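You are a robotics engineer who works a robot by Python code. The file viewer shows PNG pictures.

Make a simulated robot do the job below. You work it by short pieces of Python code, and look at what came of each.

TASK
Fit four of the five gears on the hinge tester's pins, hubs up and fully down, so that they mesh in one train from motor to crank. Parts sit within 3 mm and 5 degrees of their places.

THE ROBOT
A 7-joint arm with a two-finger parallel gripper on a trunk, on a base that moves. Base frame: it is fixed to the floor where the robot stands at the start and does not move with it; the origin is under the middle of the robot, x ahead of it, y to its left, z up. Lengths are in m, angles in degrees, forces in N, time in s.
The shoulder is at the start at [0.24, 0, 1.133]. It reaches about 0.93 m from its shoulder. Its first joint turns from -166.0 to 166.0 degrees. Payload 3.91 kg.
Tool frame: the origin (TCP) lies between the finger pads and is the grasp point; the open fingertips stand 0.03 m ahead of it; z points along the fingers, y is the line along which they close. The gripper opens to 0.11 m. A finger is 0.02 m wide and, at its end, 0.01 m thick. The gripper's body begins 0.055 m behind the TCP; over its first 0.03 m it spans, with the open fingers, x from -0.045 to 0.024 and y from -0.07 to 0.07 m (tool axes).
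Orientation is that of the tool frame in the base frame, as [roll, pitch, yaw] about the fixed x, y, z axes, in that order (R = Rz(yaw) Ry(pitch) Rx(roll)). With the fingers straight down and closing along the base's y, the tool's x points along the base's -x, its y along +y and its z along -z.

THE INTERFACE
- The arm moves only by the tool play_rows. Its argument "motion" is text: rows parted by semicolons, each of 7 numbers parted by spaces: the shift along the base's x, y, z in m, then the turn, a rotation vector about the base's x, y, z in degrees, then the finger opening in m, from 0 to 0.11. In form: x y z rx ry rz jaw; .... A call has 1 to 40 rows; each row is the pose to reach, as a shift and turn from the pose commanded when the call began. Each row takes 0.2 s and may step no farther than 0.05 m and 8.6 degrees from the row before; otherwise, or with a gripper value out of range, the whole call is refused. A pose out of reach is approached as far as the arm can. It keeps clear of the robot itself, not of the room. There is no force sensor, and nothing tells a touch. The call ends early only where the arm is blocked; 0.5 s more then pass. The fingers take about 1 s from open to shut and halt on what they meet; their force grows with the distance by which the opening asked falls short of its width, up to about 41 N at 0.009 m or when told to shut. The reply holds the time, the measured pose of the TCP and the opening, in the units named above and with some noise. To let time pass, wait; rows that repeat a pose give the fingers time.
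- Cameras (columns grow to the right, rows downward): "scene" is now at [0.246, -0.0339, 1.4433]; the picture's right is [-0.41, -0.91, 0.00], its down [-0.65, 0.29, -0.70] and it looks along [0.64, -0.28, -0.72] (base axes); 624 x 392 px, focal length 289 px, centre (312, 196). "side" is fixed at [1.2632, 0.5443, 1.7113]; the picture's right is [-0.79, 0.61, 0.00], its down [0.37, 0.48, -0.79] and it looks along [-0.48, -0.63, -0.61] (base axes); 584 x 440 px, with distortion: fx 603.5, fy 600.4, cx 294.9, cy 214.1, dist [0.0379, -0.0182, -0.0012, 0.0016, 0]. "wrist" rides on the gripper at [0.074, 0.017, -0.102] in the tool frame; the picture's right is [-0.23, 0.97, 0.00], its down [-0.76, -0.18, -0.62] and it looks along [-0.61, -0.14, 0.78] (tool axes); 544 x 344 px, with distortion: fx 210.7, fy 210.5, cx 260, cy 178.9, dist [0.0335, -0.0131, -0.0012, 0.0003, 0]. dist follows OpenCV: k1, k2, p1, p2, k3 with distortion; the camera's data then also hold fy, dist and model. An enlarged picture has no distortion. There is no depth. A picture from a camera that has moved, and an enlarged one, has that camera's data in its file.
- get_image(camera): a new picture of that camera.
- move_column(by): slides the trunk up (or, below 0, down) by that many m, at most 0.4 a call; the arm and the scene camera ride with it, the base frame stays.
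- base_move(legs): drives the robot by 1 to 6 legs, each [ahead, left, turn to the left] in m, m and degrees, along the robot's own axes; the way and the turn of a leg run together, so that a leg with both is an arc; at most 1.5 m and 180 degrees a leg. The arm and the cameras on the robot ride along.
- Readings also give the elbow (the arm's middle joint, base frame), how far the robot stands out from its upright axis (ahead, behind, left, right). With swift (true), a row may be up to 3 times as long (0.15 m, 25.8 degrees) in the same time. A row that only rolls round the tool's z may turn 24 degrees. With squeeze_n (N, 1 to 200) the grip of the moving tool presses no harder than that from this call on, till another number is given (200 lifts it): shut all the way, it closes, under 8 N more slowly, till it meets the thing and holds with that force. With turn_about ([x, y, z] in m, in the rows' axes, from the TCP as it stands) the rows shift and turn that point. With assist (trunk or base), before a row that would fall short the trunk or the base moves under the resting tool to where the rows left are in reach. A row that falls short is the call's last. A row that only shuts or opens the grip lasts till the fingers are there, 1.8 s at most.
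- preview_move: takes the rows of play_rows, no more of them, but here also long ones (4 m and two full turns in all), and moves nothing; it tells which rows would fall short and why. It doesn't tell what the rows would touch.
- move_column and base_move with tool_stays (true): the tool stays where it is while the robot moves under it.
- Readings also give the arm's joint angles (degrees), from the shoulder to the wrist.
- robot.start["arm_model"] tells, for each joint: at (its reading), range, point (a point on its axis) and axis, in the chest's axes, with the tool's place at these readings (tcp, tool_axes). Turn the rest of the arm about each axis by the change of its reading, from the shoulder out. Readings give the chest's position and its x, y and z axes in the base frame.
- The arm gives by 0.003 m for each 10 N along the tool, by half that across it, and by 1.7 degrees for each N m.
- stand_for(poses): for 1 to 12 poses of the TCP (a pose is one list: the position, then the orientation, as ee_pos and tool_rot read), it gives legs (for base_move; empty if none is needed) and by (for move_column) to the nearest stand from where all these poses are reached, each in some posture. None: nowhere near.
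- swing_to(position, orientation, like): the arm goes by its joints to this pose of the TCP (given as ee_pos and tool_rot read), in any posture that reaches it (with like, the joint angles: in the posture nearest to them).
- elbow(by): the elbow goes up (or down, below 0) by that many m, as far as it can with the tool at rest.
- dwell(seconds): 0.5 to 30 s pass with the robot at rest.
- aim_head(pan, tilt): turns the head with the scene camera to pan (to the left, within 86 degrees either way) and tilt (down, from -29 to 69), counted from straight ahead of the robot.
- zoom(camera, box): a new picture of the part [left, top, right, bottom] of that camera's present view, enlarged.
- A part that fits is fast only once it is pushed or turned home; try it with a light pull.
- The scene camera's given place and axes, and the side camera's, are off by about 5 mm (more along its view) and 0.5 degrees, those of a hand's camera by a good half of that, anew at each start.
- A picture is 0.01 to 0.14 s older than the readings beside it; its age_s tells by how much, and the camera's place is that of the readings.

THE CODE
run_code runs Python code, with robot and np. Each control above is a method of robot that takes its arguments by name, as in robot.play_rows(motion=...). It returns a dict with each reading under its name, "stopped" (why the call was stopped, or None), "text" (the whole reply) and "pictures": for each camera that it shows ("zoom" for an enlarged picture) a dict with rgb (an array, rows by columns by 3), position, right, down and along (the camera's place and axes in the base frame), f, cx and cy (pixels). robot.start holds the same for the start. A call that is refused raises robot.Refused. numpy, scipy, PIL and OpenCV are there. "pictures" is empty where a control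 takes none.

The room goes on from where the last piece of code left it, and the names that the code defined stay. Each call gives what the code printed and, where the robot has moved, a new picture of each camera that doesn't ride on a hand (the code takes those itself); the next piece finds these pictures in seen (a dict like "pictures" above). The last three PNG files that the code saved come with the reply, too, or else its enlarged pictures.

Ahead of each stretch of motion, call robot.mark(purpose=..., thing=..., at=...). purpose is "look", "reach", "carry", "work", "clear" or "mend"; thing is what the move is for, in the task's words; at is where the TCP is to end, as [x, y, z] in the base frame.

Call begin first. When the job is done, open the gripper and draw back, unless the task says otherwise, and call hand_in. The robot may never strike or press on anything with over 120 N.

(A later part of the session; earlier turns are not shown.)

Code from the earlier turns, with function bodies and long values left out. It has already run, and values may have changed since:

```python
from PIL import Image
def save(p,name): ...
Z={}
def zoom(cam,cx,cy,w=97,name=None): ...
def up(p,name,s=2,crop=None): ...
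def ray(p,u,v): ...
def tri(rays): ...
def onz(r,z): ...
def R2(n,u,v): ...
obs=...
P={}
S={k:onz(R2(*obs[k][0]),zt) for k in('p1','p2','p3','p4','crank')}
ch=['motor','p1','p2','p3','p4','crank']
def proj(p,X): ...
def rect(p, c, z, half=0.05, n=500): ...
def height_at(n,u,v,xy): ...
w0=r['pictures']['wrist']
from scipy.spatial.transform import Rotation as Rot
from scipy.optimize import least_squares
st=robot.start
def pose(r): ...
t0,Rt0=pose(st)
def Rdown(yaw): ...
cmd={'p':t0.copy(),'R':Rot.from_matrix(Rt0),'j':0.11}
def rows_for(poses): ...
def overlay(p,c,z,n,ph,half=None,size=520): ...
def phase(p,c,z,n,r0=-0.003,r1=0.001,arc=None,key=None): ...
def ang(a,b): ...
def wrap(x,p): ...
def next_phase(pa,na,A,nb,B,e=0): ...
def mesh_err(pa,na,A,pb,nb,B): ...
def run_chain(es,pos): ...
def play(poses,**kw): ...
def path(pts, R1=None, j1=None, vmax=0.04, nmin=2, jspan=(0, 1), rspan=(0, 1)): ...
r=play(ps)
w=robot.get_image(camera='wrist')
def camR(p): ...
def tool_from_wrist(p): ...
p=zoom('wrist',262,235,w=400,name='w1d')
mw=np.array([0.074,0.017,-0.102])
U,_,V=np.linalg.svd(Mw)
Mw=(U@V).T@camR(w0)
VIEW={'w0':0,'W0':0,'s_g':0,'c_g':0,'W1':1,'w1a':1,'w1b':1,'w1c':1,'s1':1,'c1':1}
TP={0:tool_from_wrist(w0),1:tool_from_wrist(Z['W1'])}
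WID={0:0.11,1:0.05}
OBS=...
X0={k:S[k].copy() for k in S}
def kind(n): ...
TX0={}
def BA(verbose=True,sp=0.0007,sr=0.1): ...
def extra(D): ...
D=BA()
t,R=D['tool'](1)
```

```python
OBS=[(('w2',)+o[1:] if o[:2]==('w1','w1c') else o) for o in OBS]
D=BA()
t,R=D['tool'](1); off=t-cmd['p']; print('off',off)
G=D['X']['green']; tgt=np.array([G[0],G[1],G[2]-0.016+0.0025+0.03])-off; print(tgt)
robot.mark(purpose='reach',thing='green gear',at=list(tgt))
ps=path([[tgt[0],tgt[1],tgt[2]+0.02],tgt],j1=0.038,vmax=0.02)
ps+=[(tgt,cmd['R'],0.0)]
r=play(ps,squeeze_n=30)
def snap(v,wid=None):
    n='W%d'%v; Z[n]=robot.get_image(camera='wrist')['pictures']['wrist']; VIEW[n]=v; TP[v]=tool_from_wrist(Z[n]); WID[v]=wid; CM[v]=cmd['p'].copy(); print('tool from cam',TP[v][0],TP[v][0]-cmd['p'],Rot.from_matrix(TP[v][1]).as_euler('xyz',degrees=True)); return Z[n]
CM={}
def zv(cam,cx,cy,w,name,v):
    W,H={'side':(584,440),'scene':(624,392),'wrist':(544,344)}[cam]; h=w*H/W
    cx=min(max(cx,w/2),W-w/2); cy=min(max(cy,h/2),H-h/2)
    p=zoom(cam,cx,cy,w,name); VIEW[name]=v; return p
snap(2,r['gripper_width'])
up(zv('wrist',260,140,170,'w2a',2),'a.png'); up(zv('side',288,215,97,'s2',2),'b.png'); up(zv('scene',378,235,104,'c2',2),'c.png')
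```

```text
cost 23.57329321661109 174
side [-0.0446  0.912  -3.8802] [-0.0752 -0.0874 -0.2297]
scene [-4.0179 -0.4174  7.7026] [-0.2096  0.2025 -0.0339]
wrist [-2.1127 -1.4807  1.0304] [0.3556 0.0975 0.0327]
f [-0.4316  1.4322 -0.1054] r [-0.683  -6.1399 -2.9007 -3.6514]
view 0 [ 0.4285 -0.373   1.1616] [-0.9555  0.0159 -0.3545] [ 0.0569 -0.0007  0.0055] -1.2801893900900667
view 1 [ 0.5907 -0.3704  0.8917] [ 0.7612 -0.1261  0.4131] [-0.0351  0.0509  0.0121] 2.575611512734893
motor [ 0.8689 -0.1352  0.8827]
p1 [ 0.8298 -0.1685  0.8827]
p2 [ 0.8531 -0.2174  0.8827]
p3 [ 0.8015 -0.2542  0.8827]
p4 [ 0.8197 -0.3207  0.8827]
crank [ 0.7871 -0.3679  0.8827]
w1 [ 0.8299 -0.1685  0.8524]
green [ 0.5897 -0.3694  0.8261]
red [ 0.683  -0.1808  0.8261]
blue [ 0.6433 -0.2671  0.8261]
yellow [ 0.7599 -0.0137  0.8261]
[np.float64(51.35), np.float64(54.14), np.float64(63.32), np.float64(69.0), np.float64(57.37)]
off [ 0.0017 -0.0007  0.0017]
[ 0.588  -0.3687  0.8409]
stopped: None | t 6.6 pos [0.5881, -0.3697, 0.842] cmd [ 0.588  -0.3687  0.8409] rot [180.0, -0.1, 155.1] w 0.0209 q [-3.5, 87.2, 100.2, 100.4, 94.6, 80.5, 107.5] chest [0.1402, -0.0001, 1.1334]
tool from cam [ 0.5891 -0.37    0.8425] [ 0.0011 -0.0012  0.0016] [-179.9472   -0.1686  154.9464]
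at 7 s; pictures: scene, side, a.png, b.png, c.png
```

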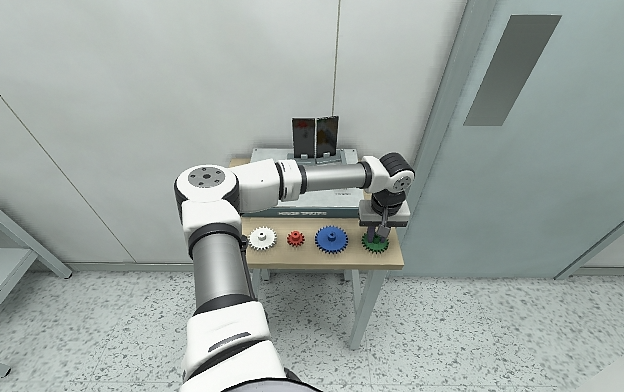

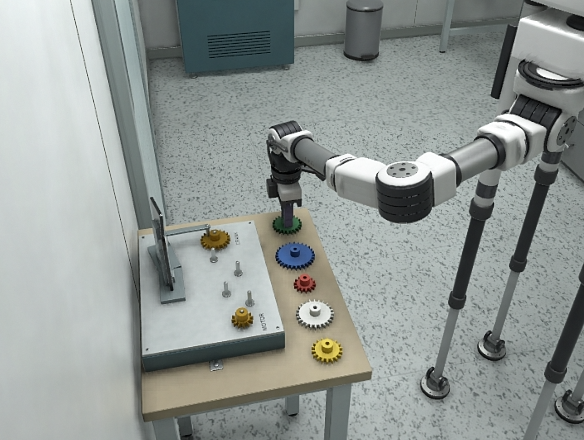

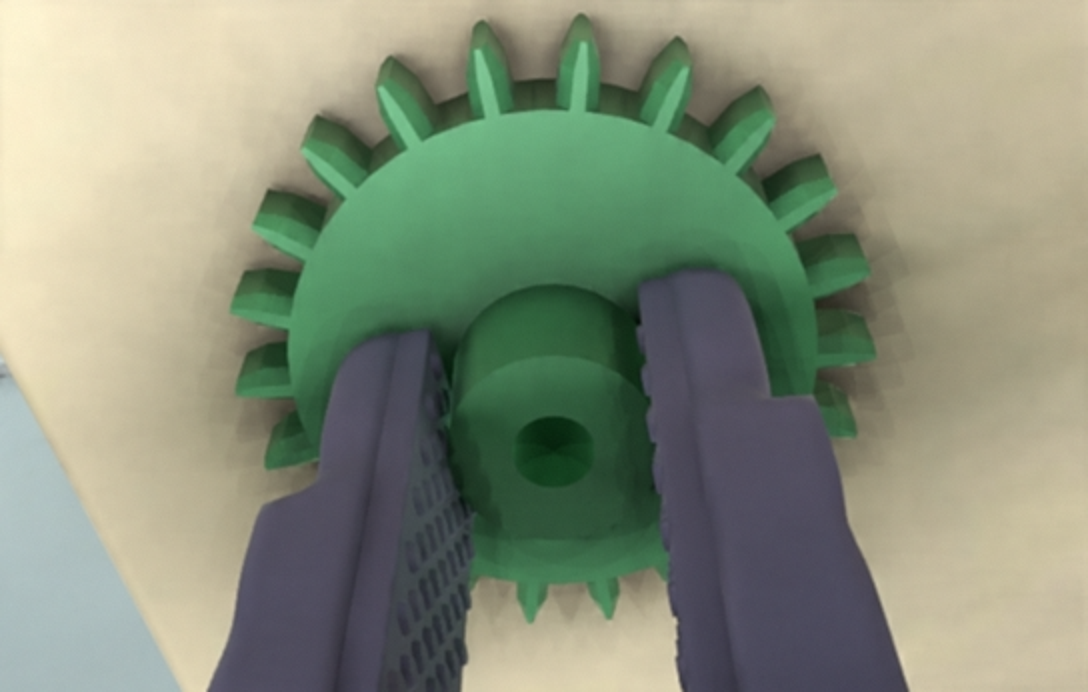

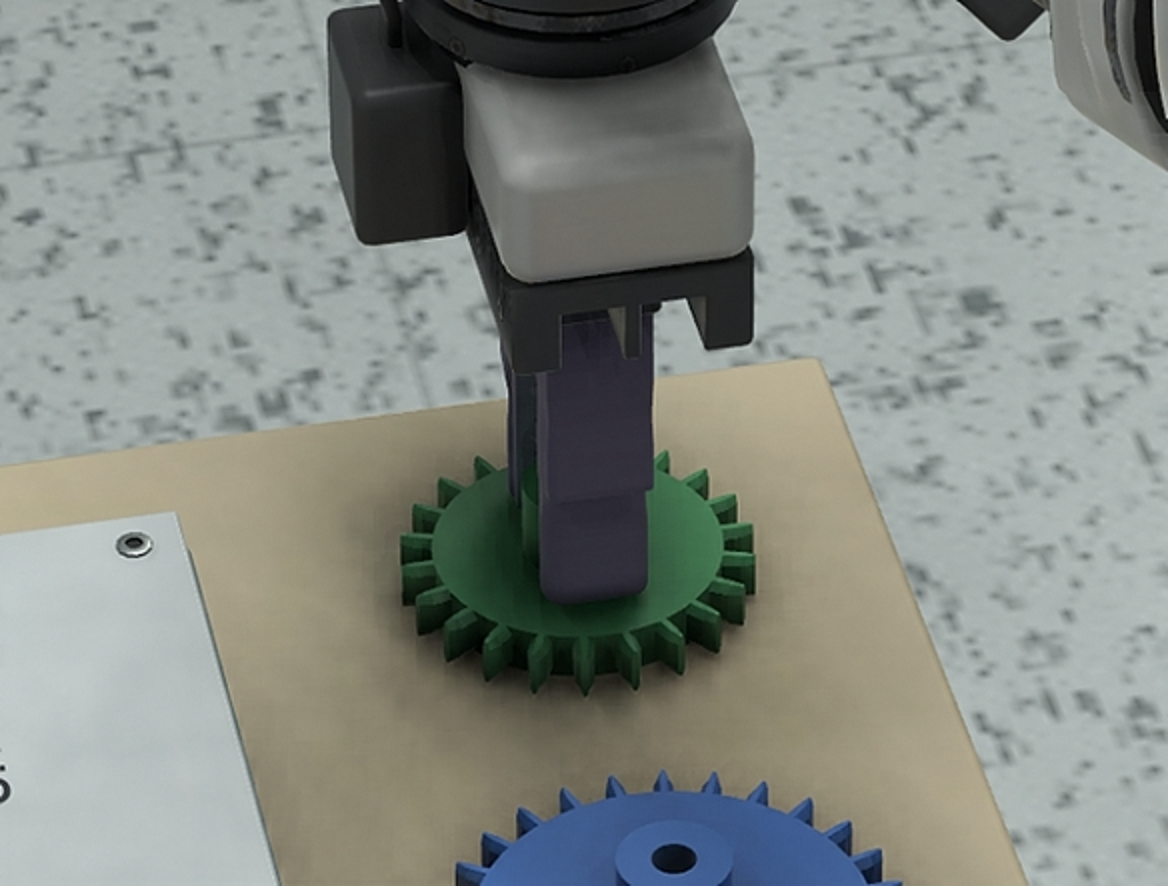

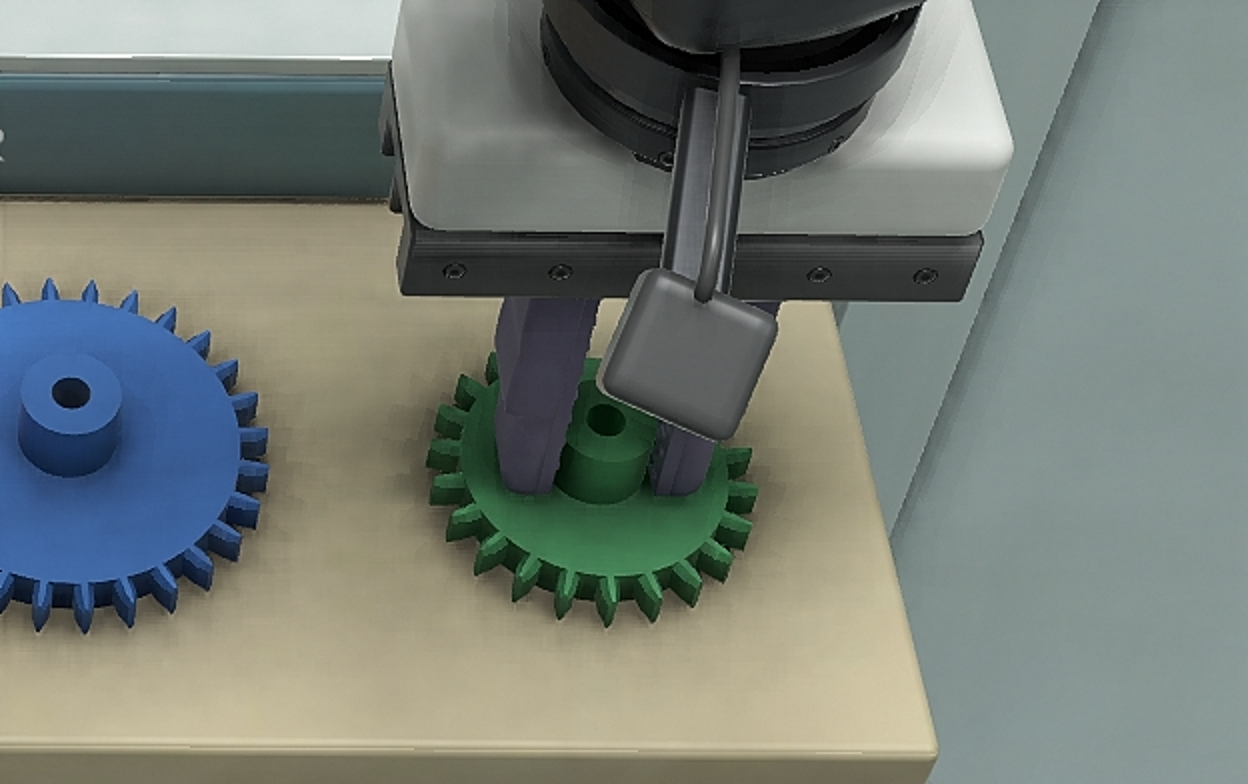

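```python
TX0['hg']=np.array([0,0,0.0165]); X0['green2']=D['X']['green'].copy()
OBS+=[('hg','w2a',554,452,1.5),('hg','c2',606,420,1.5),('R0','c2',925,276,1.5),('R1','c2',819,274,1.5),('R2','c2',561,272,1.5),('R3','c2',454,271,1.5),
 ('F-+','w2a',429,332,2),('F++','w2a',639,284,2),('F++','c2',552,492,2),('F-+','c2',655,494,2),('tc','W2',0,0,1e6),('green','w2a',554,452,4)]
OBS=[o for o in OBS if o[4]<1e5]
D=BA()
t,R=D['tool'](2); off=t-cmd['p']; print('off',off)
hg=D['TX']['hg']; R1=Rdown(-29.5)
pin=D['X']['p1']
tgt=np.array([pin[0],pin[1],pin[2]+0.008+0.026])-R1.apply(hg)-off; print(tgt)
c=cmd['p']
robot.mark(purpose='carry',thing='green gear',at=[tgt[0],tgt[1],0.894])
ps=path([[c[0],c[1],0.93],[c[0]+0.02,c[1]+0.02,0.975],[tgt[0]-0.02,tgt[1]-0.02,0.975],[tgt[0],tgt[1],0.96],tgt],R1,vmax=0.045,rspan=(0.2,0.9))
print(np.array([p[0] for p in ps]))
r=play(ps)
snap(3,r['gripper_width']); up(Z['W3'],'a.png')
up(zv('side',245,290,97,'s3',3),'b.png'); up(zv('scene',280,185,104,'c3',3),'c.png')
```

```text
cost 26.192044050671043 196
side [-0.5694  0.6041 -2.6939] [-0.0766 -0.0633 -0.2118]
scene [-3.7696 -0.3958  8.2612] [-0.2118  0.2196 -0.0087]
wrist [-2.1924 -1.4664  1.2214] [0.3549 0.0786 0.0534]
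f [-0.4689  1.0867 -0.1168] r [-0.7178 -6.1826 -2.9189 -3.497 ]
view 0 [ 0.4284 -0.3731  1.1616] [-1.0869 -0.067  -0.4302] [ 0.0584 -0.0001 -0.0013] -0.7957550543283202
view 1 [ 0.5904 -0.3706  0.8918] [ 0.5155 -0.3074  0.5415] [-0.027   0.0497  0.0092] 3.196387582307135
view 2 [ 0.5894 -0.3697  0.8425] [ 0.2556  0.2905 -0.0412] [-0.0292  0.013   0.0144] -0.3688134296053785
motor [ 0.8686 -0.1357  0.8828]
p1 [ 0.8295 -0.169   0.8828]
p2 [ 0.8527 -0.2179  0.8828]
p3 [ 0.8011 -0.2546  0.8828]
p4 [ 0.8193 -0.3211  0.8828]
crank [ 0.7867 -0.3683  0.8828]
w1 [ 0.8295 -0.169   0.8525]
green [ 0.5894 -0.3696  0.8262]
red [ 0.6827 -0.1812  0.8262]
blue [ 0.6431 -0.2674  0.8262]
yellow [ 0.7597 -0.0142  0.8262]
[np.float64(51.31), np.float64(54.1), np.float64(63.28), np.float64(68.95), np.float64(57.33)]
hg [-0.0007 -0.0001  0.0173]
off [ 0.0014 -0.001   0.0016]
[ 0.8276 -0.1676  0.9325]
[[ 0.588  -0.3687  0.8455]
 [ 0.5882 -0.3686  0.8593]
 [ 0.589  -0.3678  0.8815]
 [ 0.5922 -0.3648  0.9109]
 [ 0.6038 -0.3545  0.9429]
 [ 0.6306 -0.3316  0.9619]
 [ 0.6636 -0.3043  0.9694]
 [ 0.6979 -0.2763  0.9727]
 [ 0.7315 -0.2488  0.9735]
 [ 0.7629 -0.223   0.9725]
 [ 0.7905 -0.2001  0.9699]
 [ 0.8126 -0.1812  0.964 ]
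 [ 0.8251 -0.1699  0.9504]
 [ 0.8275 -0.1677  0.9371]
 [ 0.8276 -0.1676  0.9325]]
stopped: None | t 9.9 pos [0.8294, -0.1674, 0.9334] cmd [ 0.8276 -0.1676  0.9325] rot [-179.7, -0.2, 150.4] w 0.0209 q [-21.7, 91.9, 91.8, 75.1, 87.4, 88.8, 156.2] chest [0.1401, 0.0013, 1.1336]
tool from cam [ 0.8304 -0.1691  0.9329] [ 0.0028 -0.0015  0.0004] [-179.7769   -0.2728  150.3435]
at 10 s; pictures: scene, side, a.png, b.png, c.png
```

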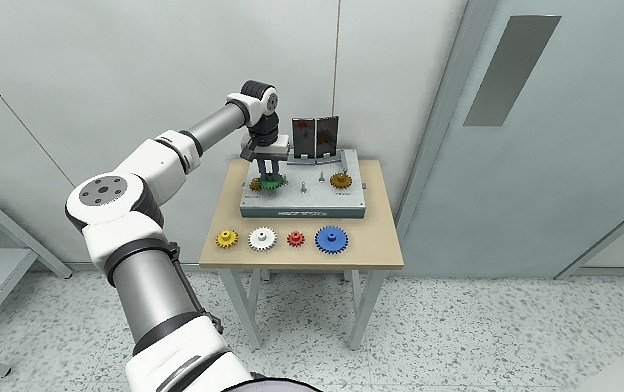

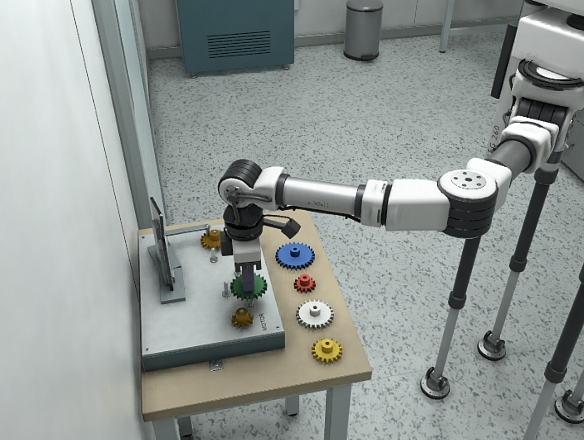

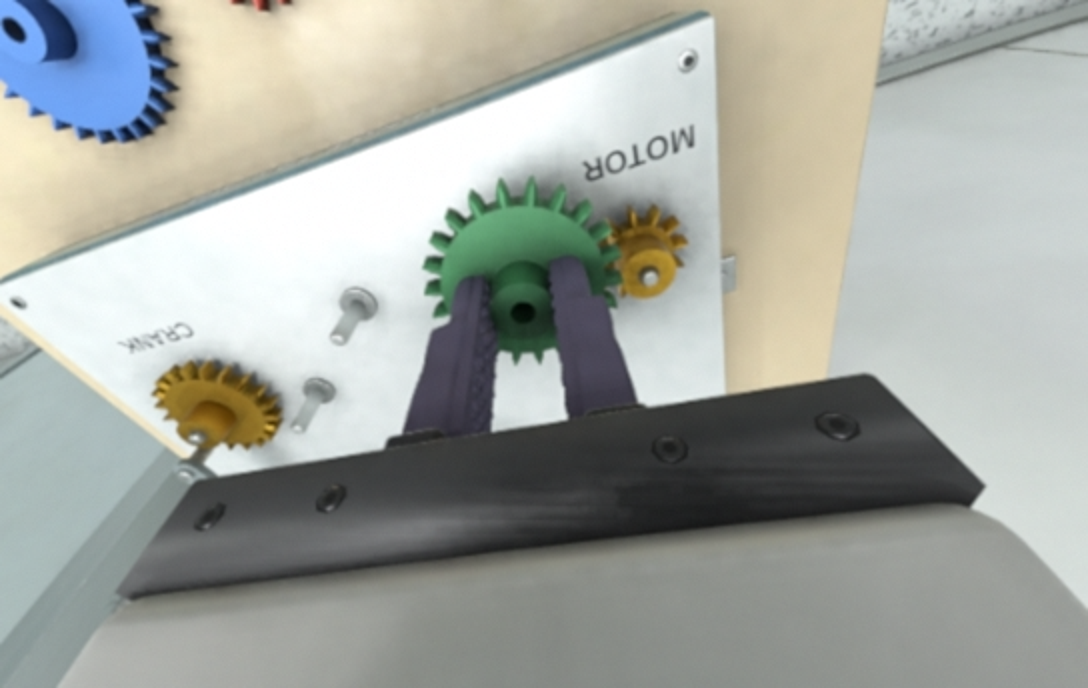

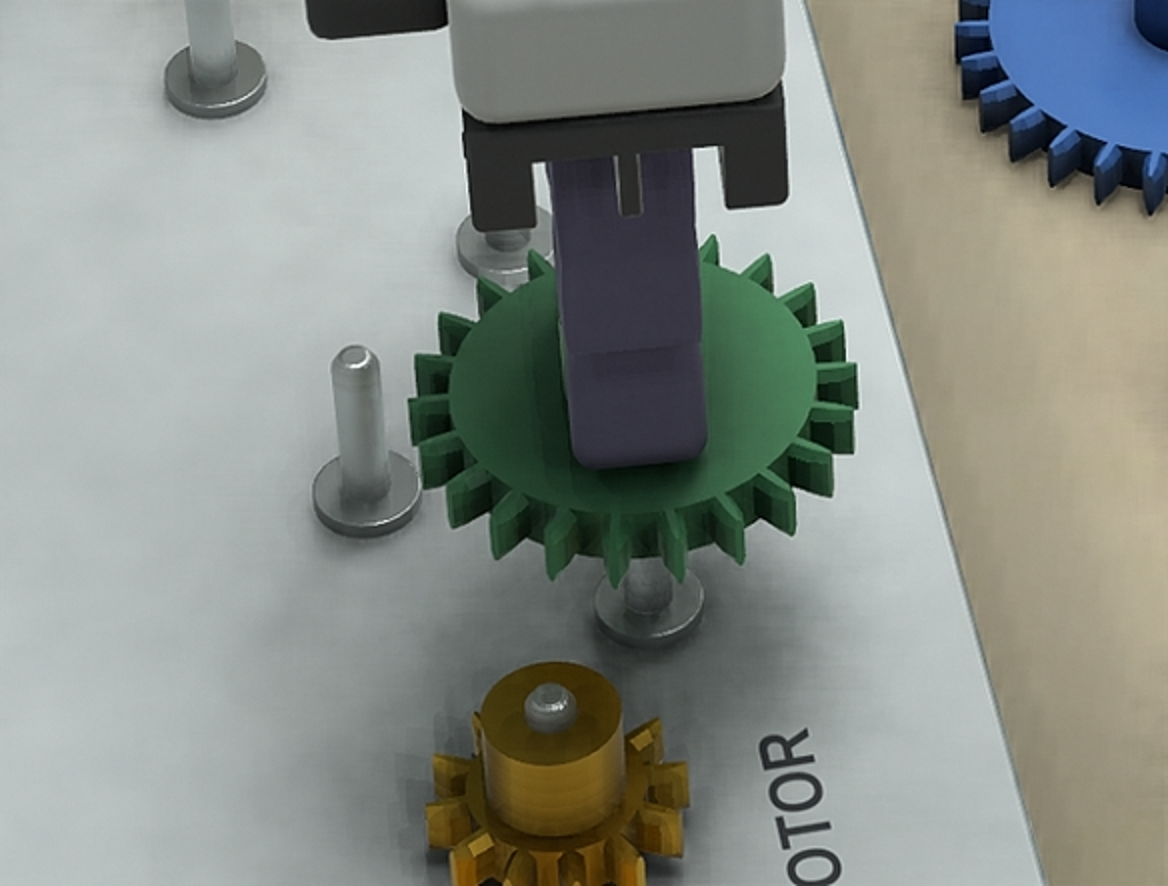

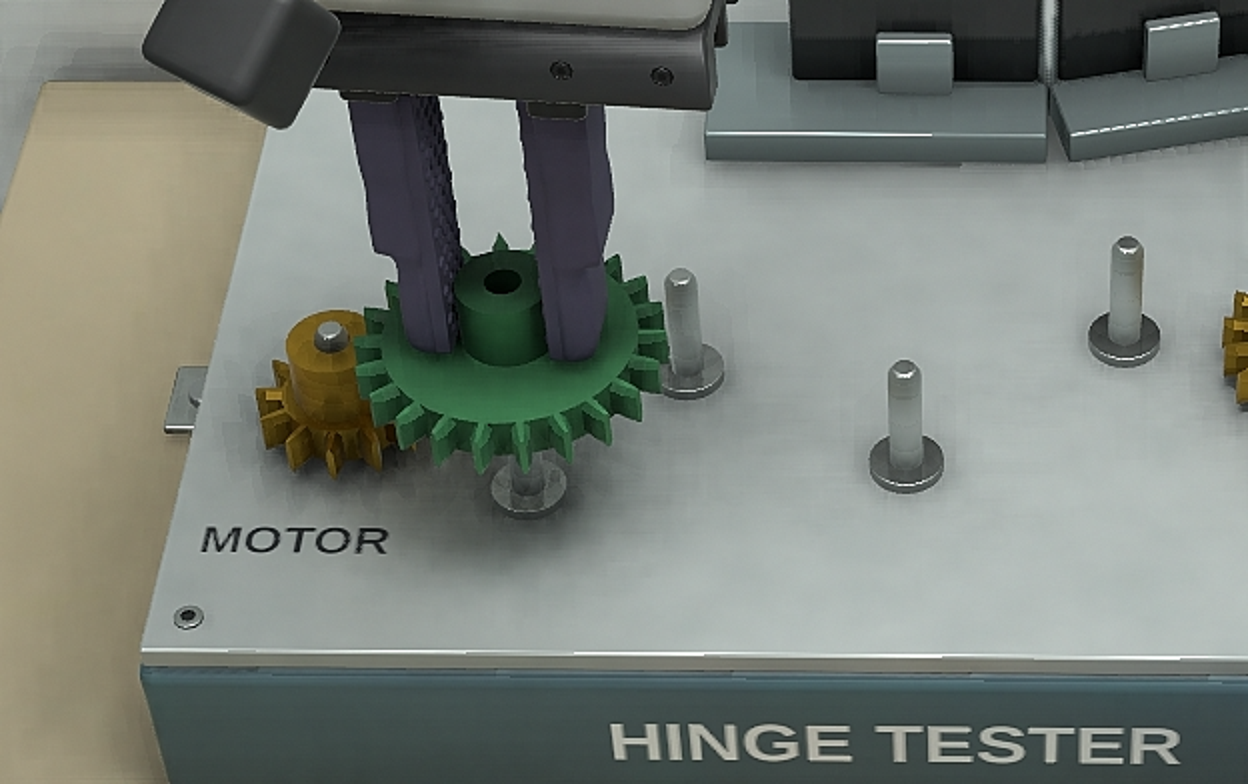

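```python
up(zv('wrist',292,140,130,'w3a',3),'a.png'); up(zv('wrist',140,185,130,'w3b',3),'b.png')
a=zv('wrist',340,35,91,'w3c',3); b=zv('wrist',20,150,91,'w3d',3); c=zv('wrist',20,15,91,'w3e',3)
Image.fromarray(np.vstack([np.hstack([a['rgb'][:344],b['rgb'][:344]]),np.hstack([c['rgb'][:344],c['rgb'][:344]*0])])).save('c.png')
print(Z['c3']['position'],Z['c3']['along'],Z['c_a']['position'],Z['c_a']['along'])
```

```text
[ 0.2461 -0.0339  1.4443] [ 0.6372 -0.2848 -0.7161] [ 0.246  -0.0339  1.4433] [ 0.6373 -0.2848 -0.7161]
at 10 s; pictures: a.png, b.png, c.png
```

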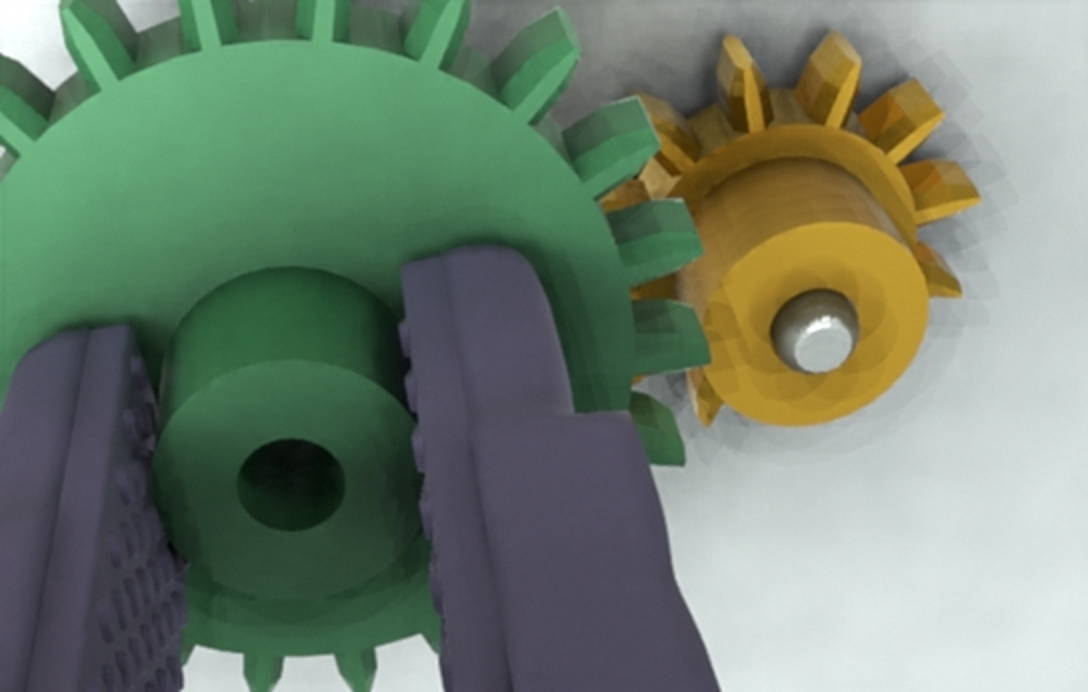

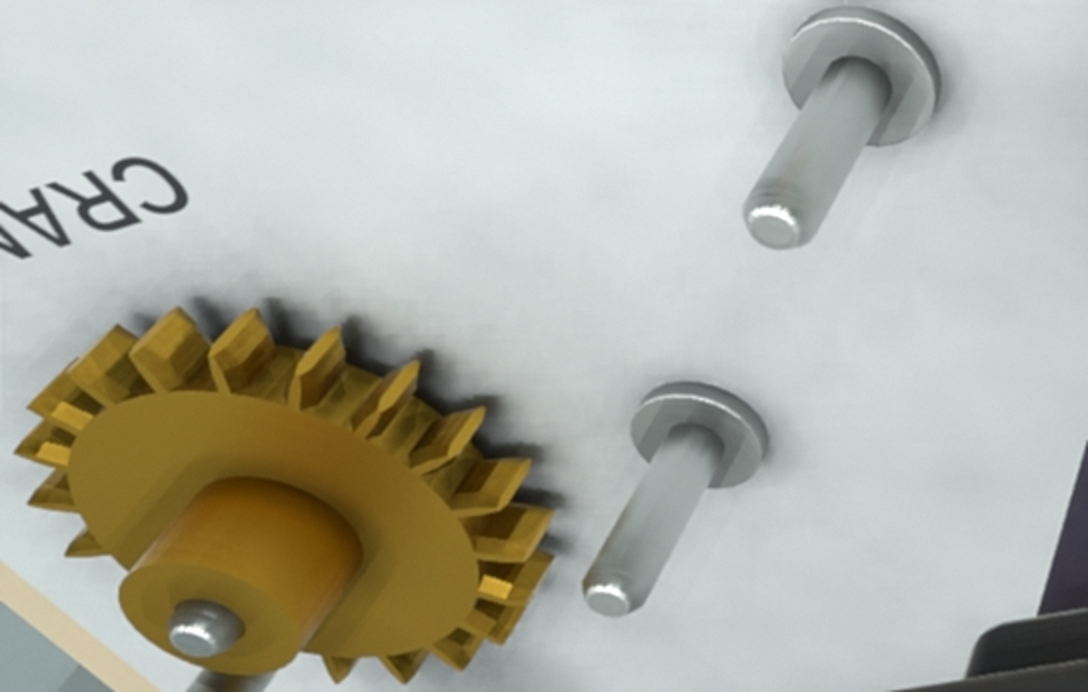

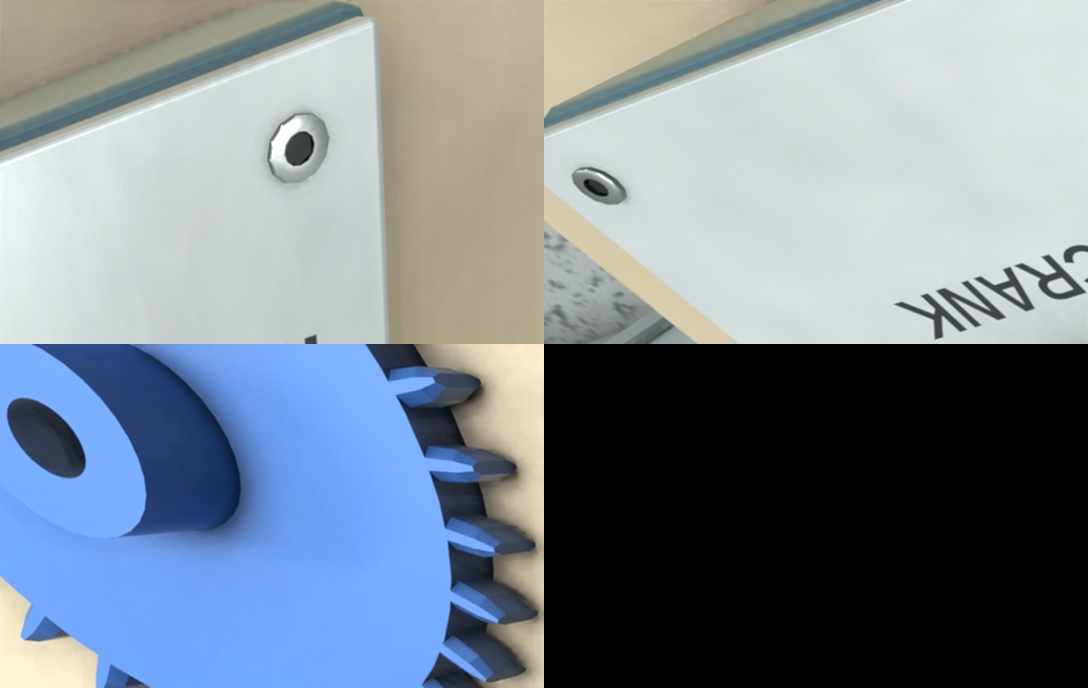

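```python
OBS+=[('hg','w3a',291,485,1.5),('motor','w3a',823,350,1.5),('p3','w3b',773,229,1.5),('p4','w3b',607,600,1.5),('crank','w3b',194,639,1.5),('w3','w3b',859,82,3),('w4','w3b',698,440,3),
('sm','w3c',600,297,4),('sf','w3d',104,374,4),('blue','w3e',93,188,4),
('hg','c3',502,281,1.5),('motor','c3',329,330,1.5),('p2','c3',680,275,1.5),('p3','c3',904,366,1.5),('p4','c3',1127,243,1.5),('w1','c3',528,485,1.5),('sm','c3',188,615,1.5),('R0','c3',662,76,1.5),('R1','c3',561,70,1.5),
('hgd','s3',632,385,2.5),('hgd','s2',578,547,2.5),('F-+','w3a',127,325,2),('F++','w3a',401,266,2)]
TX0['hgd']=TX0['hg']+[0,0,0.016]
def extra(D):
    T=D['TX']; out=[]
    for k in T:
        if k+'d' in T: out+=list((T[k+'d']-T[k]-[0,0,0.016])/[0.00015,0.00015,0.0003])
    return out
D=BA()
def report(v,h,pn):
    t,R=D['tool'](v); top=t+R@D['TX'][h]; bot=top+R@[0,0,0.026]
    print('bore top',top,'bottom',bot,'pin',D['X'][pn],'err(mm)',1000*(bot-D['X'][pn]),'tilt',Rot.from_matrix(R).as_euler('xyz',degrees=True)); return top,bot
top,bot=report(3,'hg','p1')
cw=D['cam']('w3a'); cs=D['cam']('s3'); cc=D['cam']('c3')
dz=top-[0,0,0.016]
ph=phase(cw,dz,dz[2],22,key=np.array([105,175,125.]),arc=(110,50)); print('green phase',ph)
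ims=[overlay(cw,dz,dz[2],22,2.1),overlay(cs,dz,dz[2],22,2.1),overlay(cc,dz,dz[2],22,2.1)]
m=D['X']['motor']
ims2=[overlay(cw,m,0.8625,12,5.2),overlay(D['cam']('s_b'),m,0.8625,12,5.2),overlay(D['cam']('w3b'),D['X']['crank'],0.8625,20,1.6)]
Image.fromarray(np.vstack([np.hstack(ims),np.hstack(ims2)])).save('a.png')
```

```text
cost 32.86539657173253 245
side [-1.6909  0.6383 -3.9179] [-0.0901 -0.0268 -0.184 ]
scene [-5.0886 -0.3672  7.867 ] [-0.2095  0.3091  0.0027]
wrist [-2.0524 -1.3091  1.0941] [0.3242 0.0402 0.0255]
f [-0.4478  1.0517 -0.1052] r [-0.7916 -6.0165 -2.8188 -3.4905]
view 0 [ 0.4285 -0.3731  1.1615] [-1.0158 -0.0295 -0.4919] [ 0.0665  0.0227 -0.012 ] -0.6199701280059576
view 1 [ 0.5906 -0.3707  0.8915] [ 0.6907 -0.4101  0.1636] [-0.0344  0.036  -0.0421] 3.3438458001755245
view 2 [ 0.5893 -0.3696  0.8423] [ 0.1892  0.3913 -0.1516] [-0.034   0.0154  0.0125] -0.2786611038396046
view 3 [ 0.8302 -0.1691  0.9335] [-0.1508 -0.0471  0.5368] [-0.0513  0.0213  0.0912] -0.22603870852728822
motor [ 0.8693 -0.136   0.8824]
p1 [ 0.8301 -0.1691  0.8824]
p2 [ 0.8532 -0.2181  0.8824]
p3 [ 0.8016 -0.2547  0.8824]
p4 [ 0.8197 -0.3214  0.8824]
crank [ 0.7871 -0.3684  0.8823]
w1 [ 0.8301 -0.1691  0.8521]
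green [ 0.5896 -0.3698  0.8257]
red [ 0.6831 -0.1812  0.8257]
blue [ 0.6434 -0.2675  0.8257]
yellow [ 0.7603 -0.0142  0.8257]
[np.float64(51.3), np.float64(54.2), np.float64(63.31), np.float64(69.05), np.float64(57.23)]
hg [-0.0005 -0.      0.0169]
hgd [-0.0005 -0.      0.033 ]
bore top [ 0.8305 -0.1694  0.9166] bottom [ 0.8304 -0.1695  0.8906] pin [ 0.8301 -0.1691  0.8824] err(mm) [ 0.2605 -0.4139  8.1798] tilt [-179.7217   -0.266   150.4344]
green phase 2.9297358633386255
at 10 s; pictures: a.png
```

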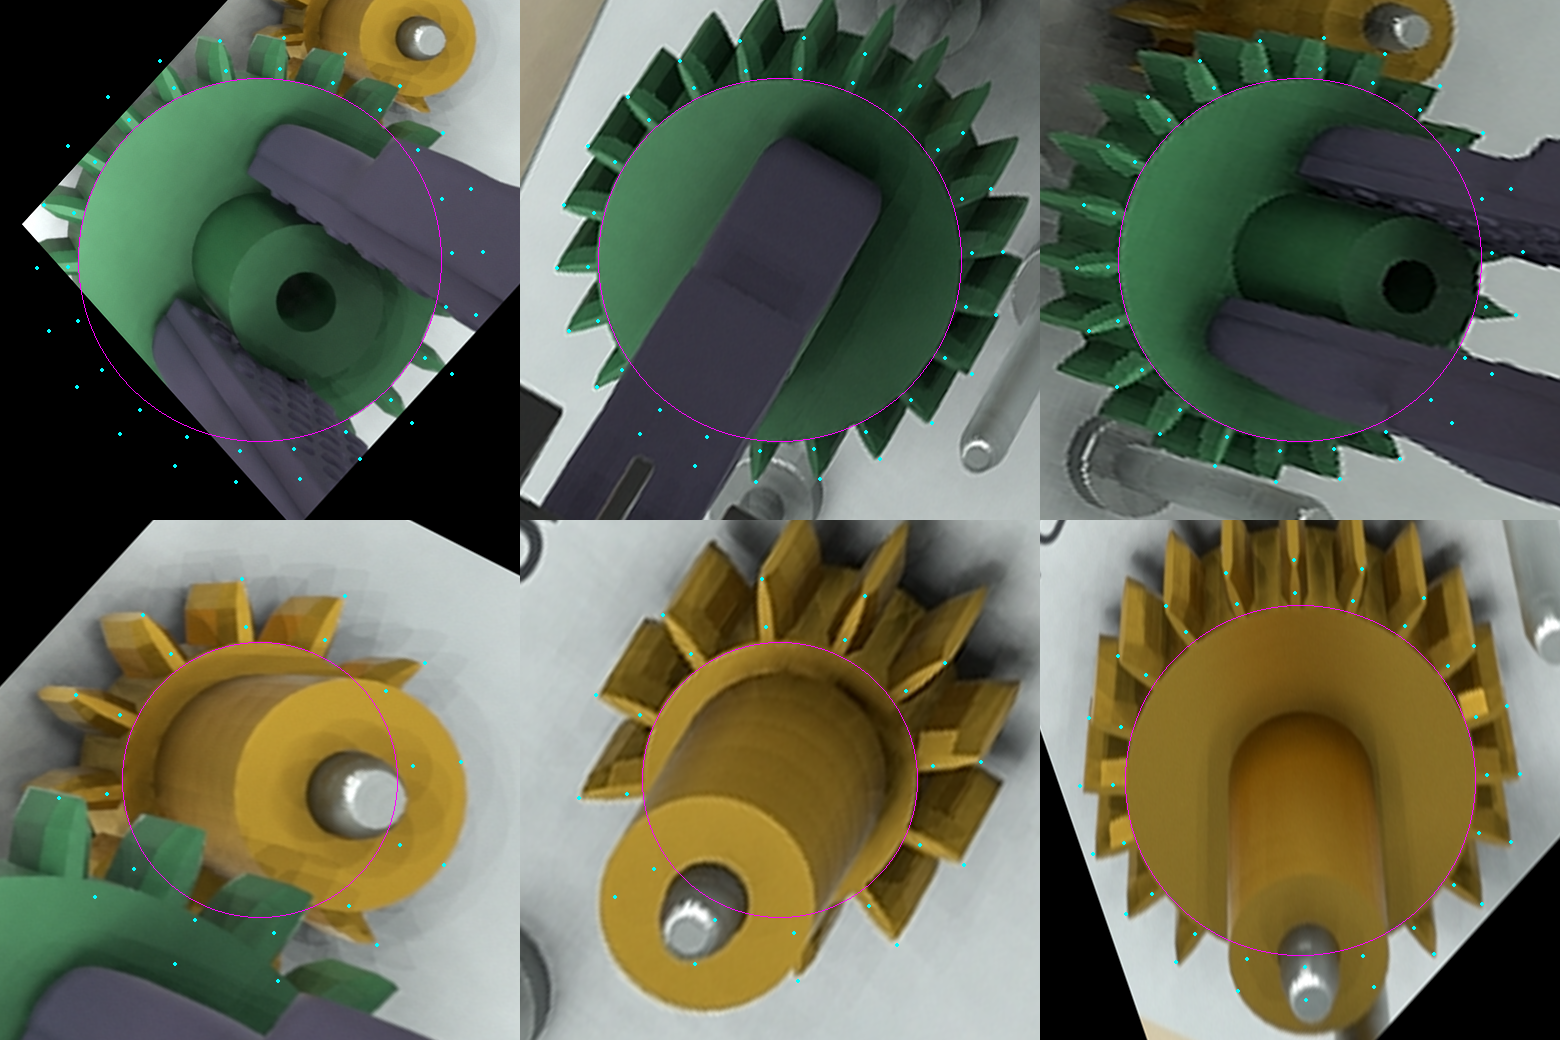

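```python
e=bot-D['X']['p1']; c=cmd['p'].copy()
seat=c+np.array([-e[0],-e[1],-(bot[2]-D['X']['w1'][2])]); print(seat)
robot.mark(purpose='carry',thing='green gear',at=list(seat))
mid=np.array([seat[0],seat[1],c[2]-0.019])
r=play(path([[seat[0],seat[1],c[2]-0.003],mid],vmax=0.006))
snap(4,r['gripper_width'])
up(zv('wrist',292,150,150,'w4a',4),'a.png'); up(zv('side',245,295,97,'s4',4),'b.png')
```

```text
[ 0.8273 -0.1672  0.894 ]
stopped: None | t 11.3 pos [0.83, -0.1673, 0.9141] cmd [ 0.8273 -0.1672  0.9135] rot [-180.0, 0.0, 150.4] w 0.0209 q [-21.9, 90.5, 93.0, 75.5, 88.6, 87.2, 155.9] chest [0.14, 0.0013, 1.1336]
tool from cam [ 0.8297 -0.169   0.9161] [ 0.0024 -0.0018  0.0027] [-179.8787    0.0068  150.4326]
at 11 s; pictures: scene, side, a.png, b.png
```

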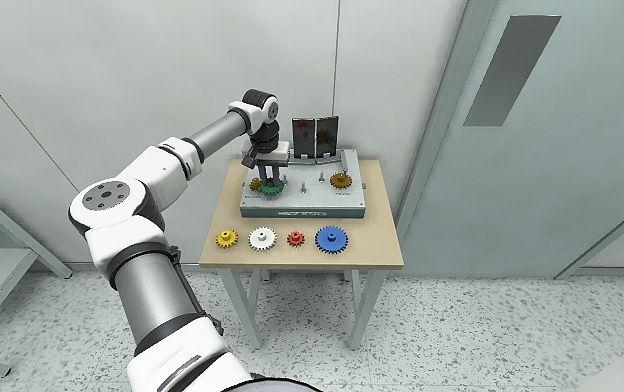

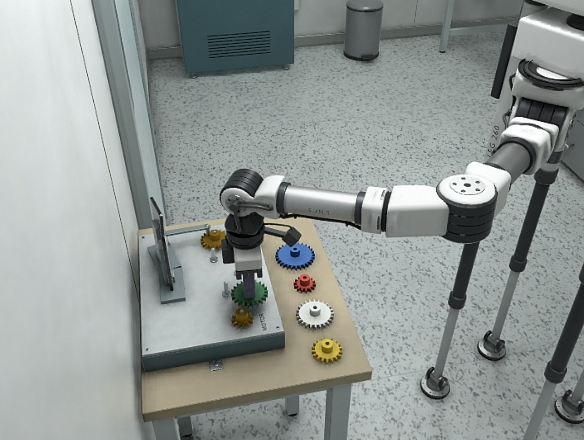

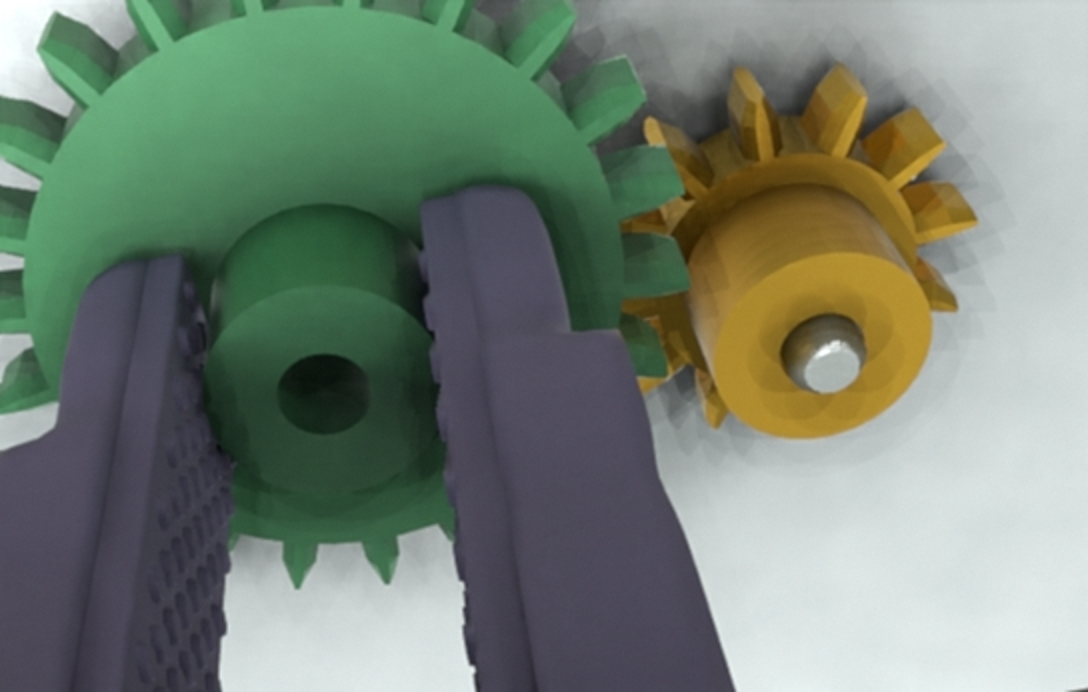

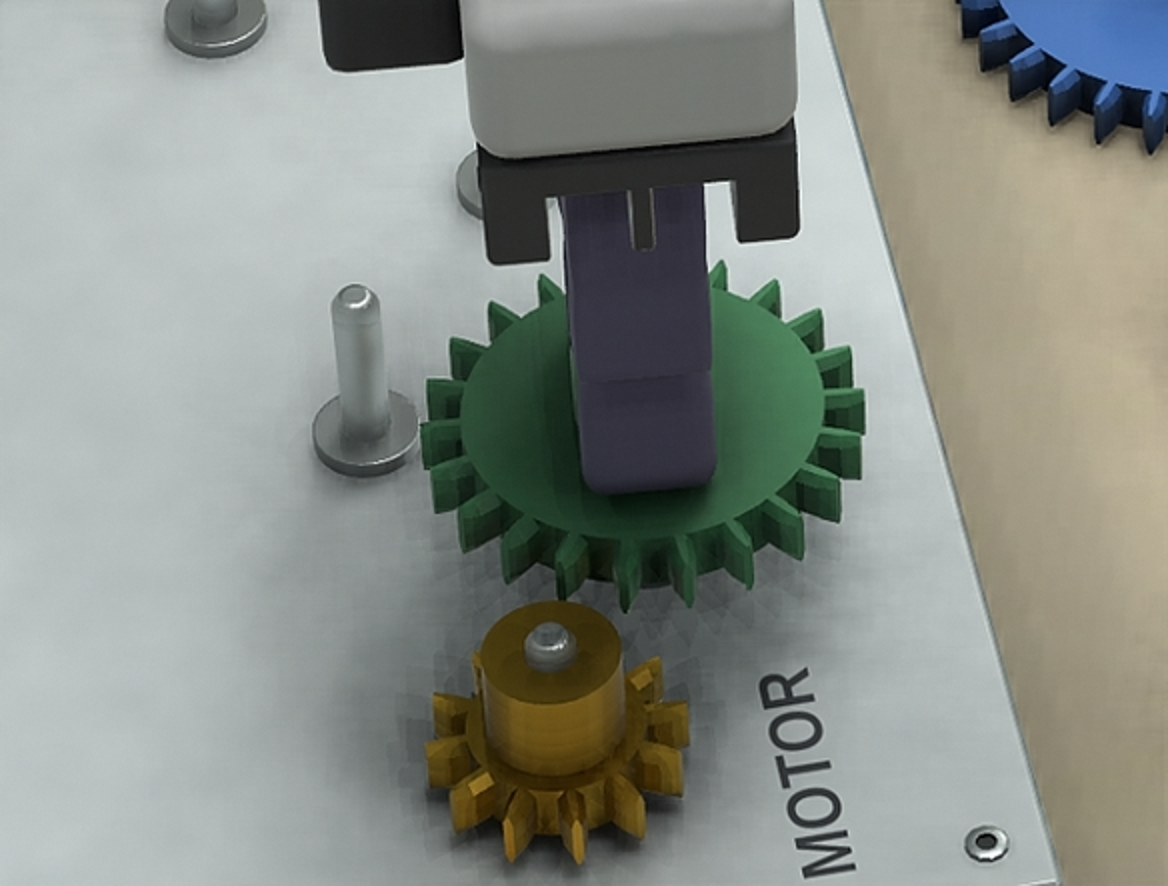

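```python
OBS+=[('hg','w4a',323,394,1.5),('motor','w4a',831,372,1.5),('hgd','s4',642,413,2.5)]
D=BA(False); top,bot=report(4,'hg','p1')
print(2*proj(D['cam']('w4a'),top))
if bot[2]<D['X']['p1'][2]-0.008 and np.linalg.norm((bot-D['X']['p1'])[:2])<0.001:
    seat2=cmd['p']+[0,0,-(bot[2]-D['X']['w1'][2])-0.001]
    r=play(path([seat2],vmax=0.007))
    snap(5,r['gripper_width'])
    up(zv('wrist',295,150,160,'w5a',5),'a.png'); up(zv('side',245,300,97,'s5',5),'b.png'); up(zv('scene',280,185,104,'c5',5),'c.png')
```

```text
bore top [ 0.83   -0.1691  0.8976] bottom [ 0.83   -0.1691  0.8716] pin [ 0.8301 -0.1693  0.8828] err(mm) [ -0.159    0.1176 -11.2182] tilt [-179.8762    0.0024  150.4329]
[[323.9686 394.093 ]]
stopped: None | t 12.6 pos [0.83, -0.1659, 0.8951] cmd [ 0.8273 -0.1672  0.8934] rot [-179.9, 0.1, 150.4] w 0.0209 q [-21.8, 89.1, 94.1, 75.4, 89.7, 85.6, 155.9] chest [0.1401, 0.0013, 1.1336]
tool from cam [ 0.83   -0.1688  0.895 ] [ 0.0027 -0.0016  0.0016] [-179.8019    0.1193  150.3659]
at 13 s; pictures: scene, side, a.png, b.png, c.png
```

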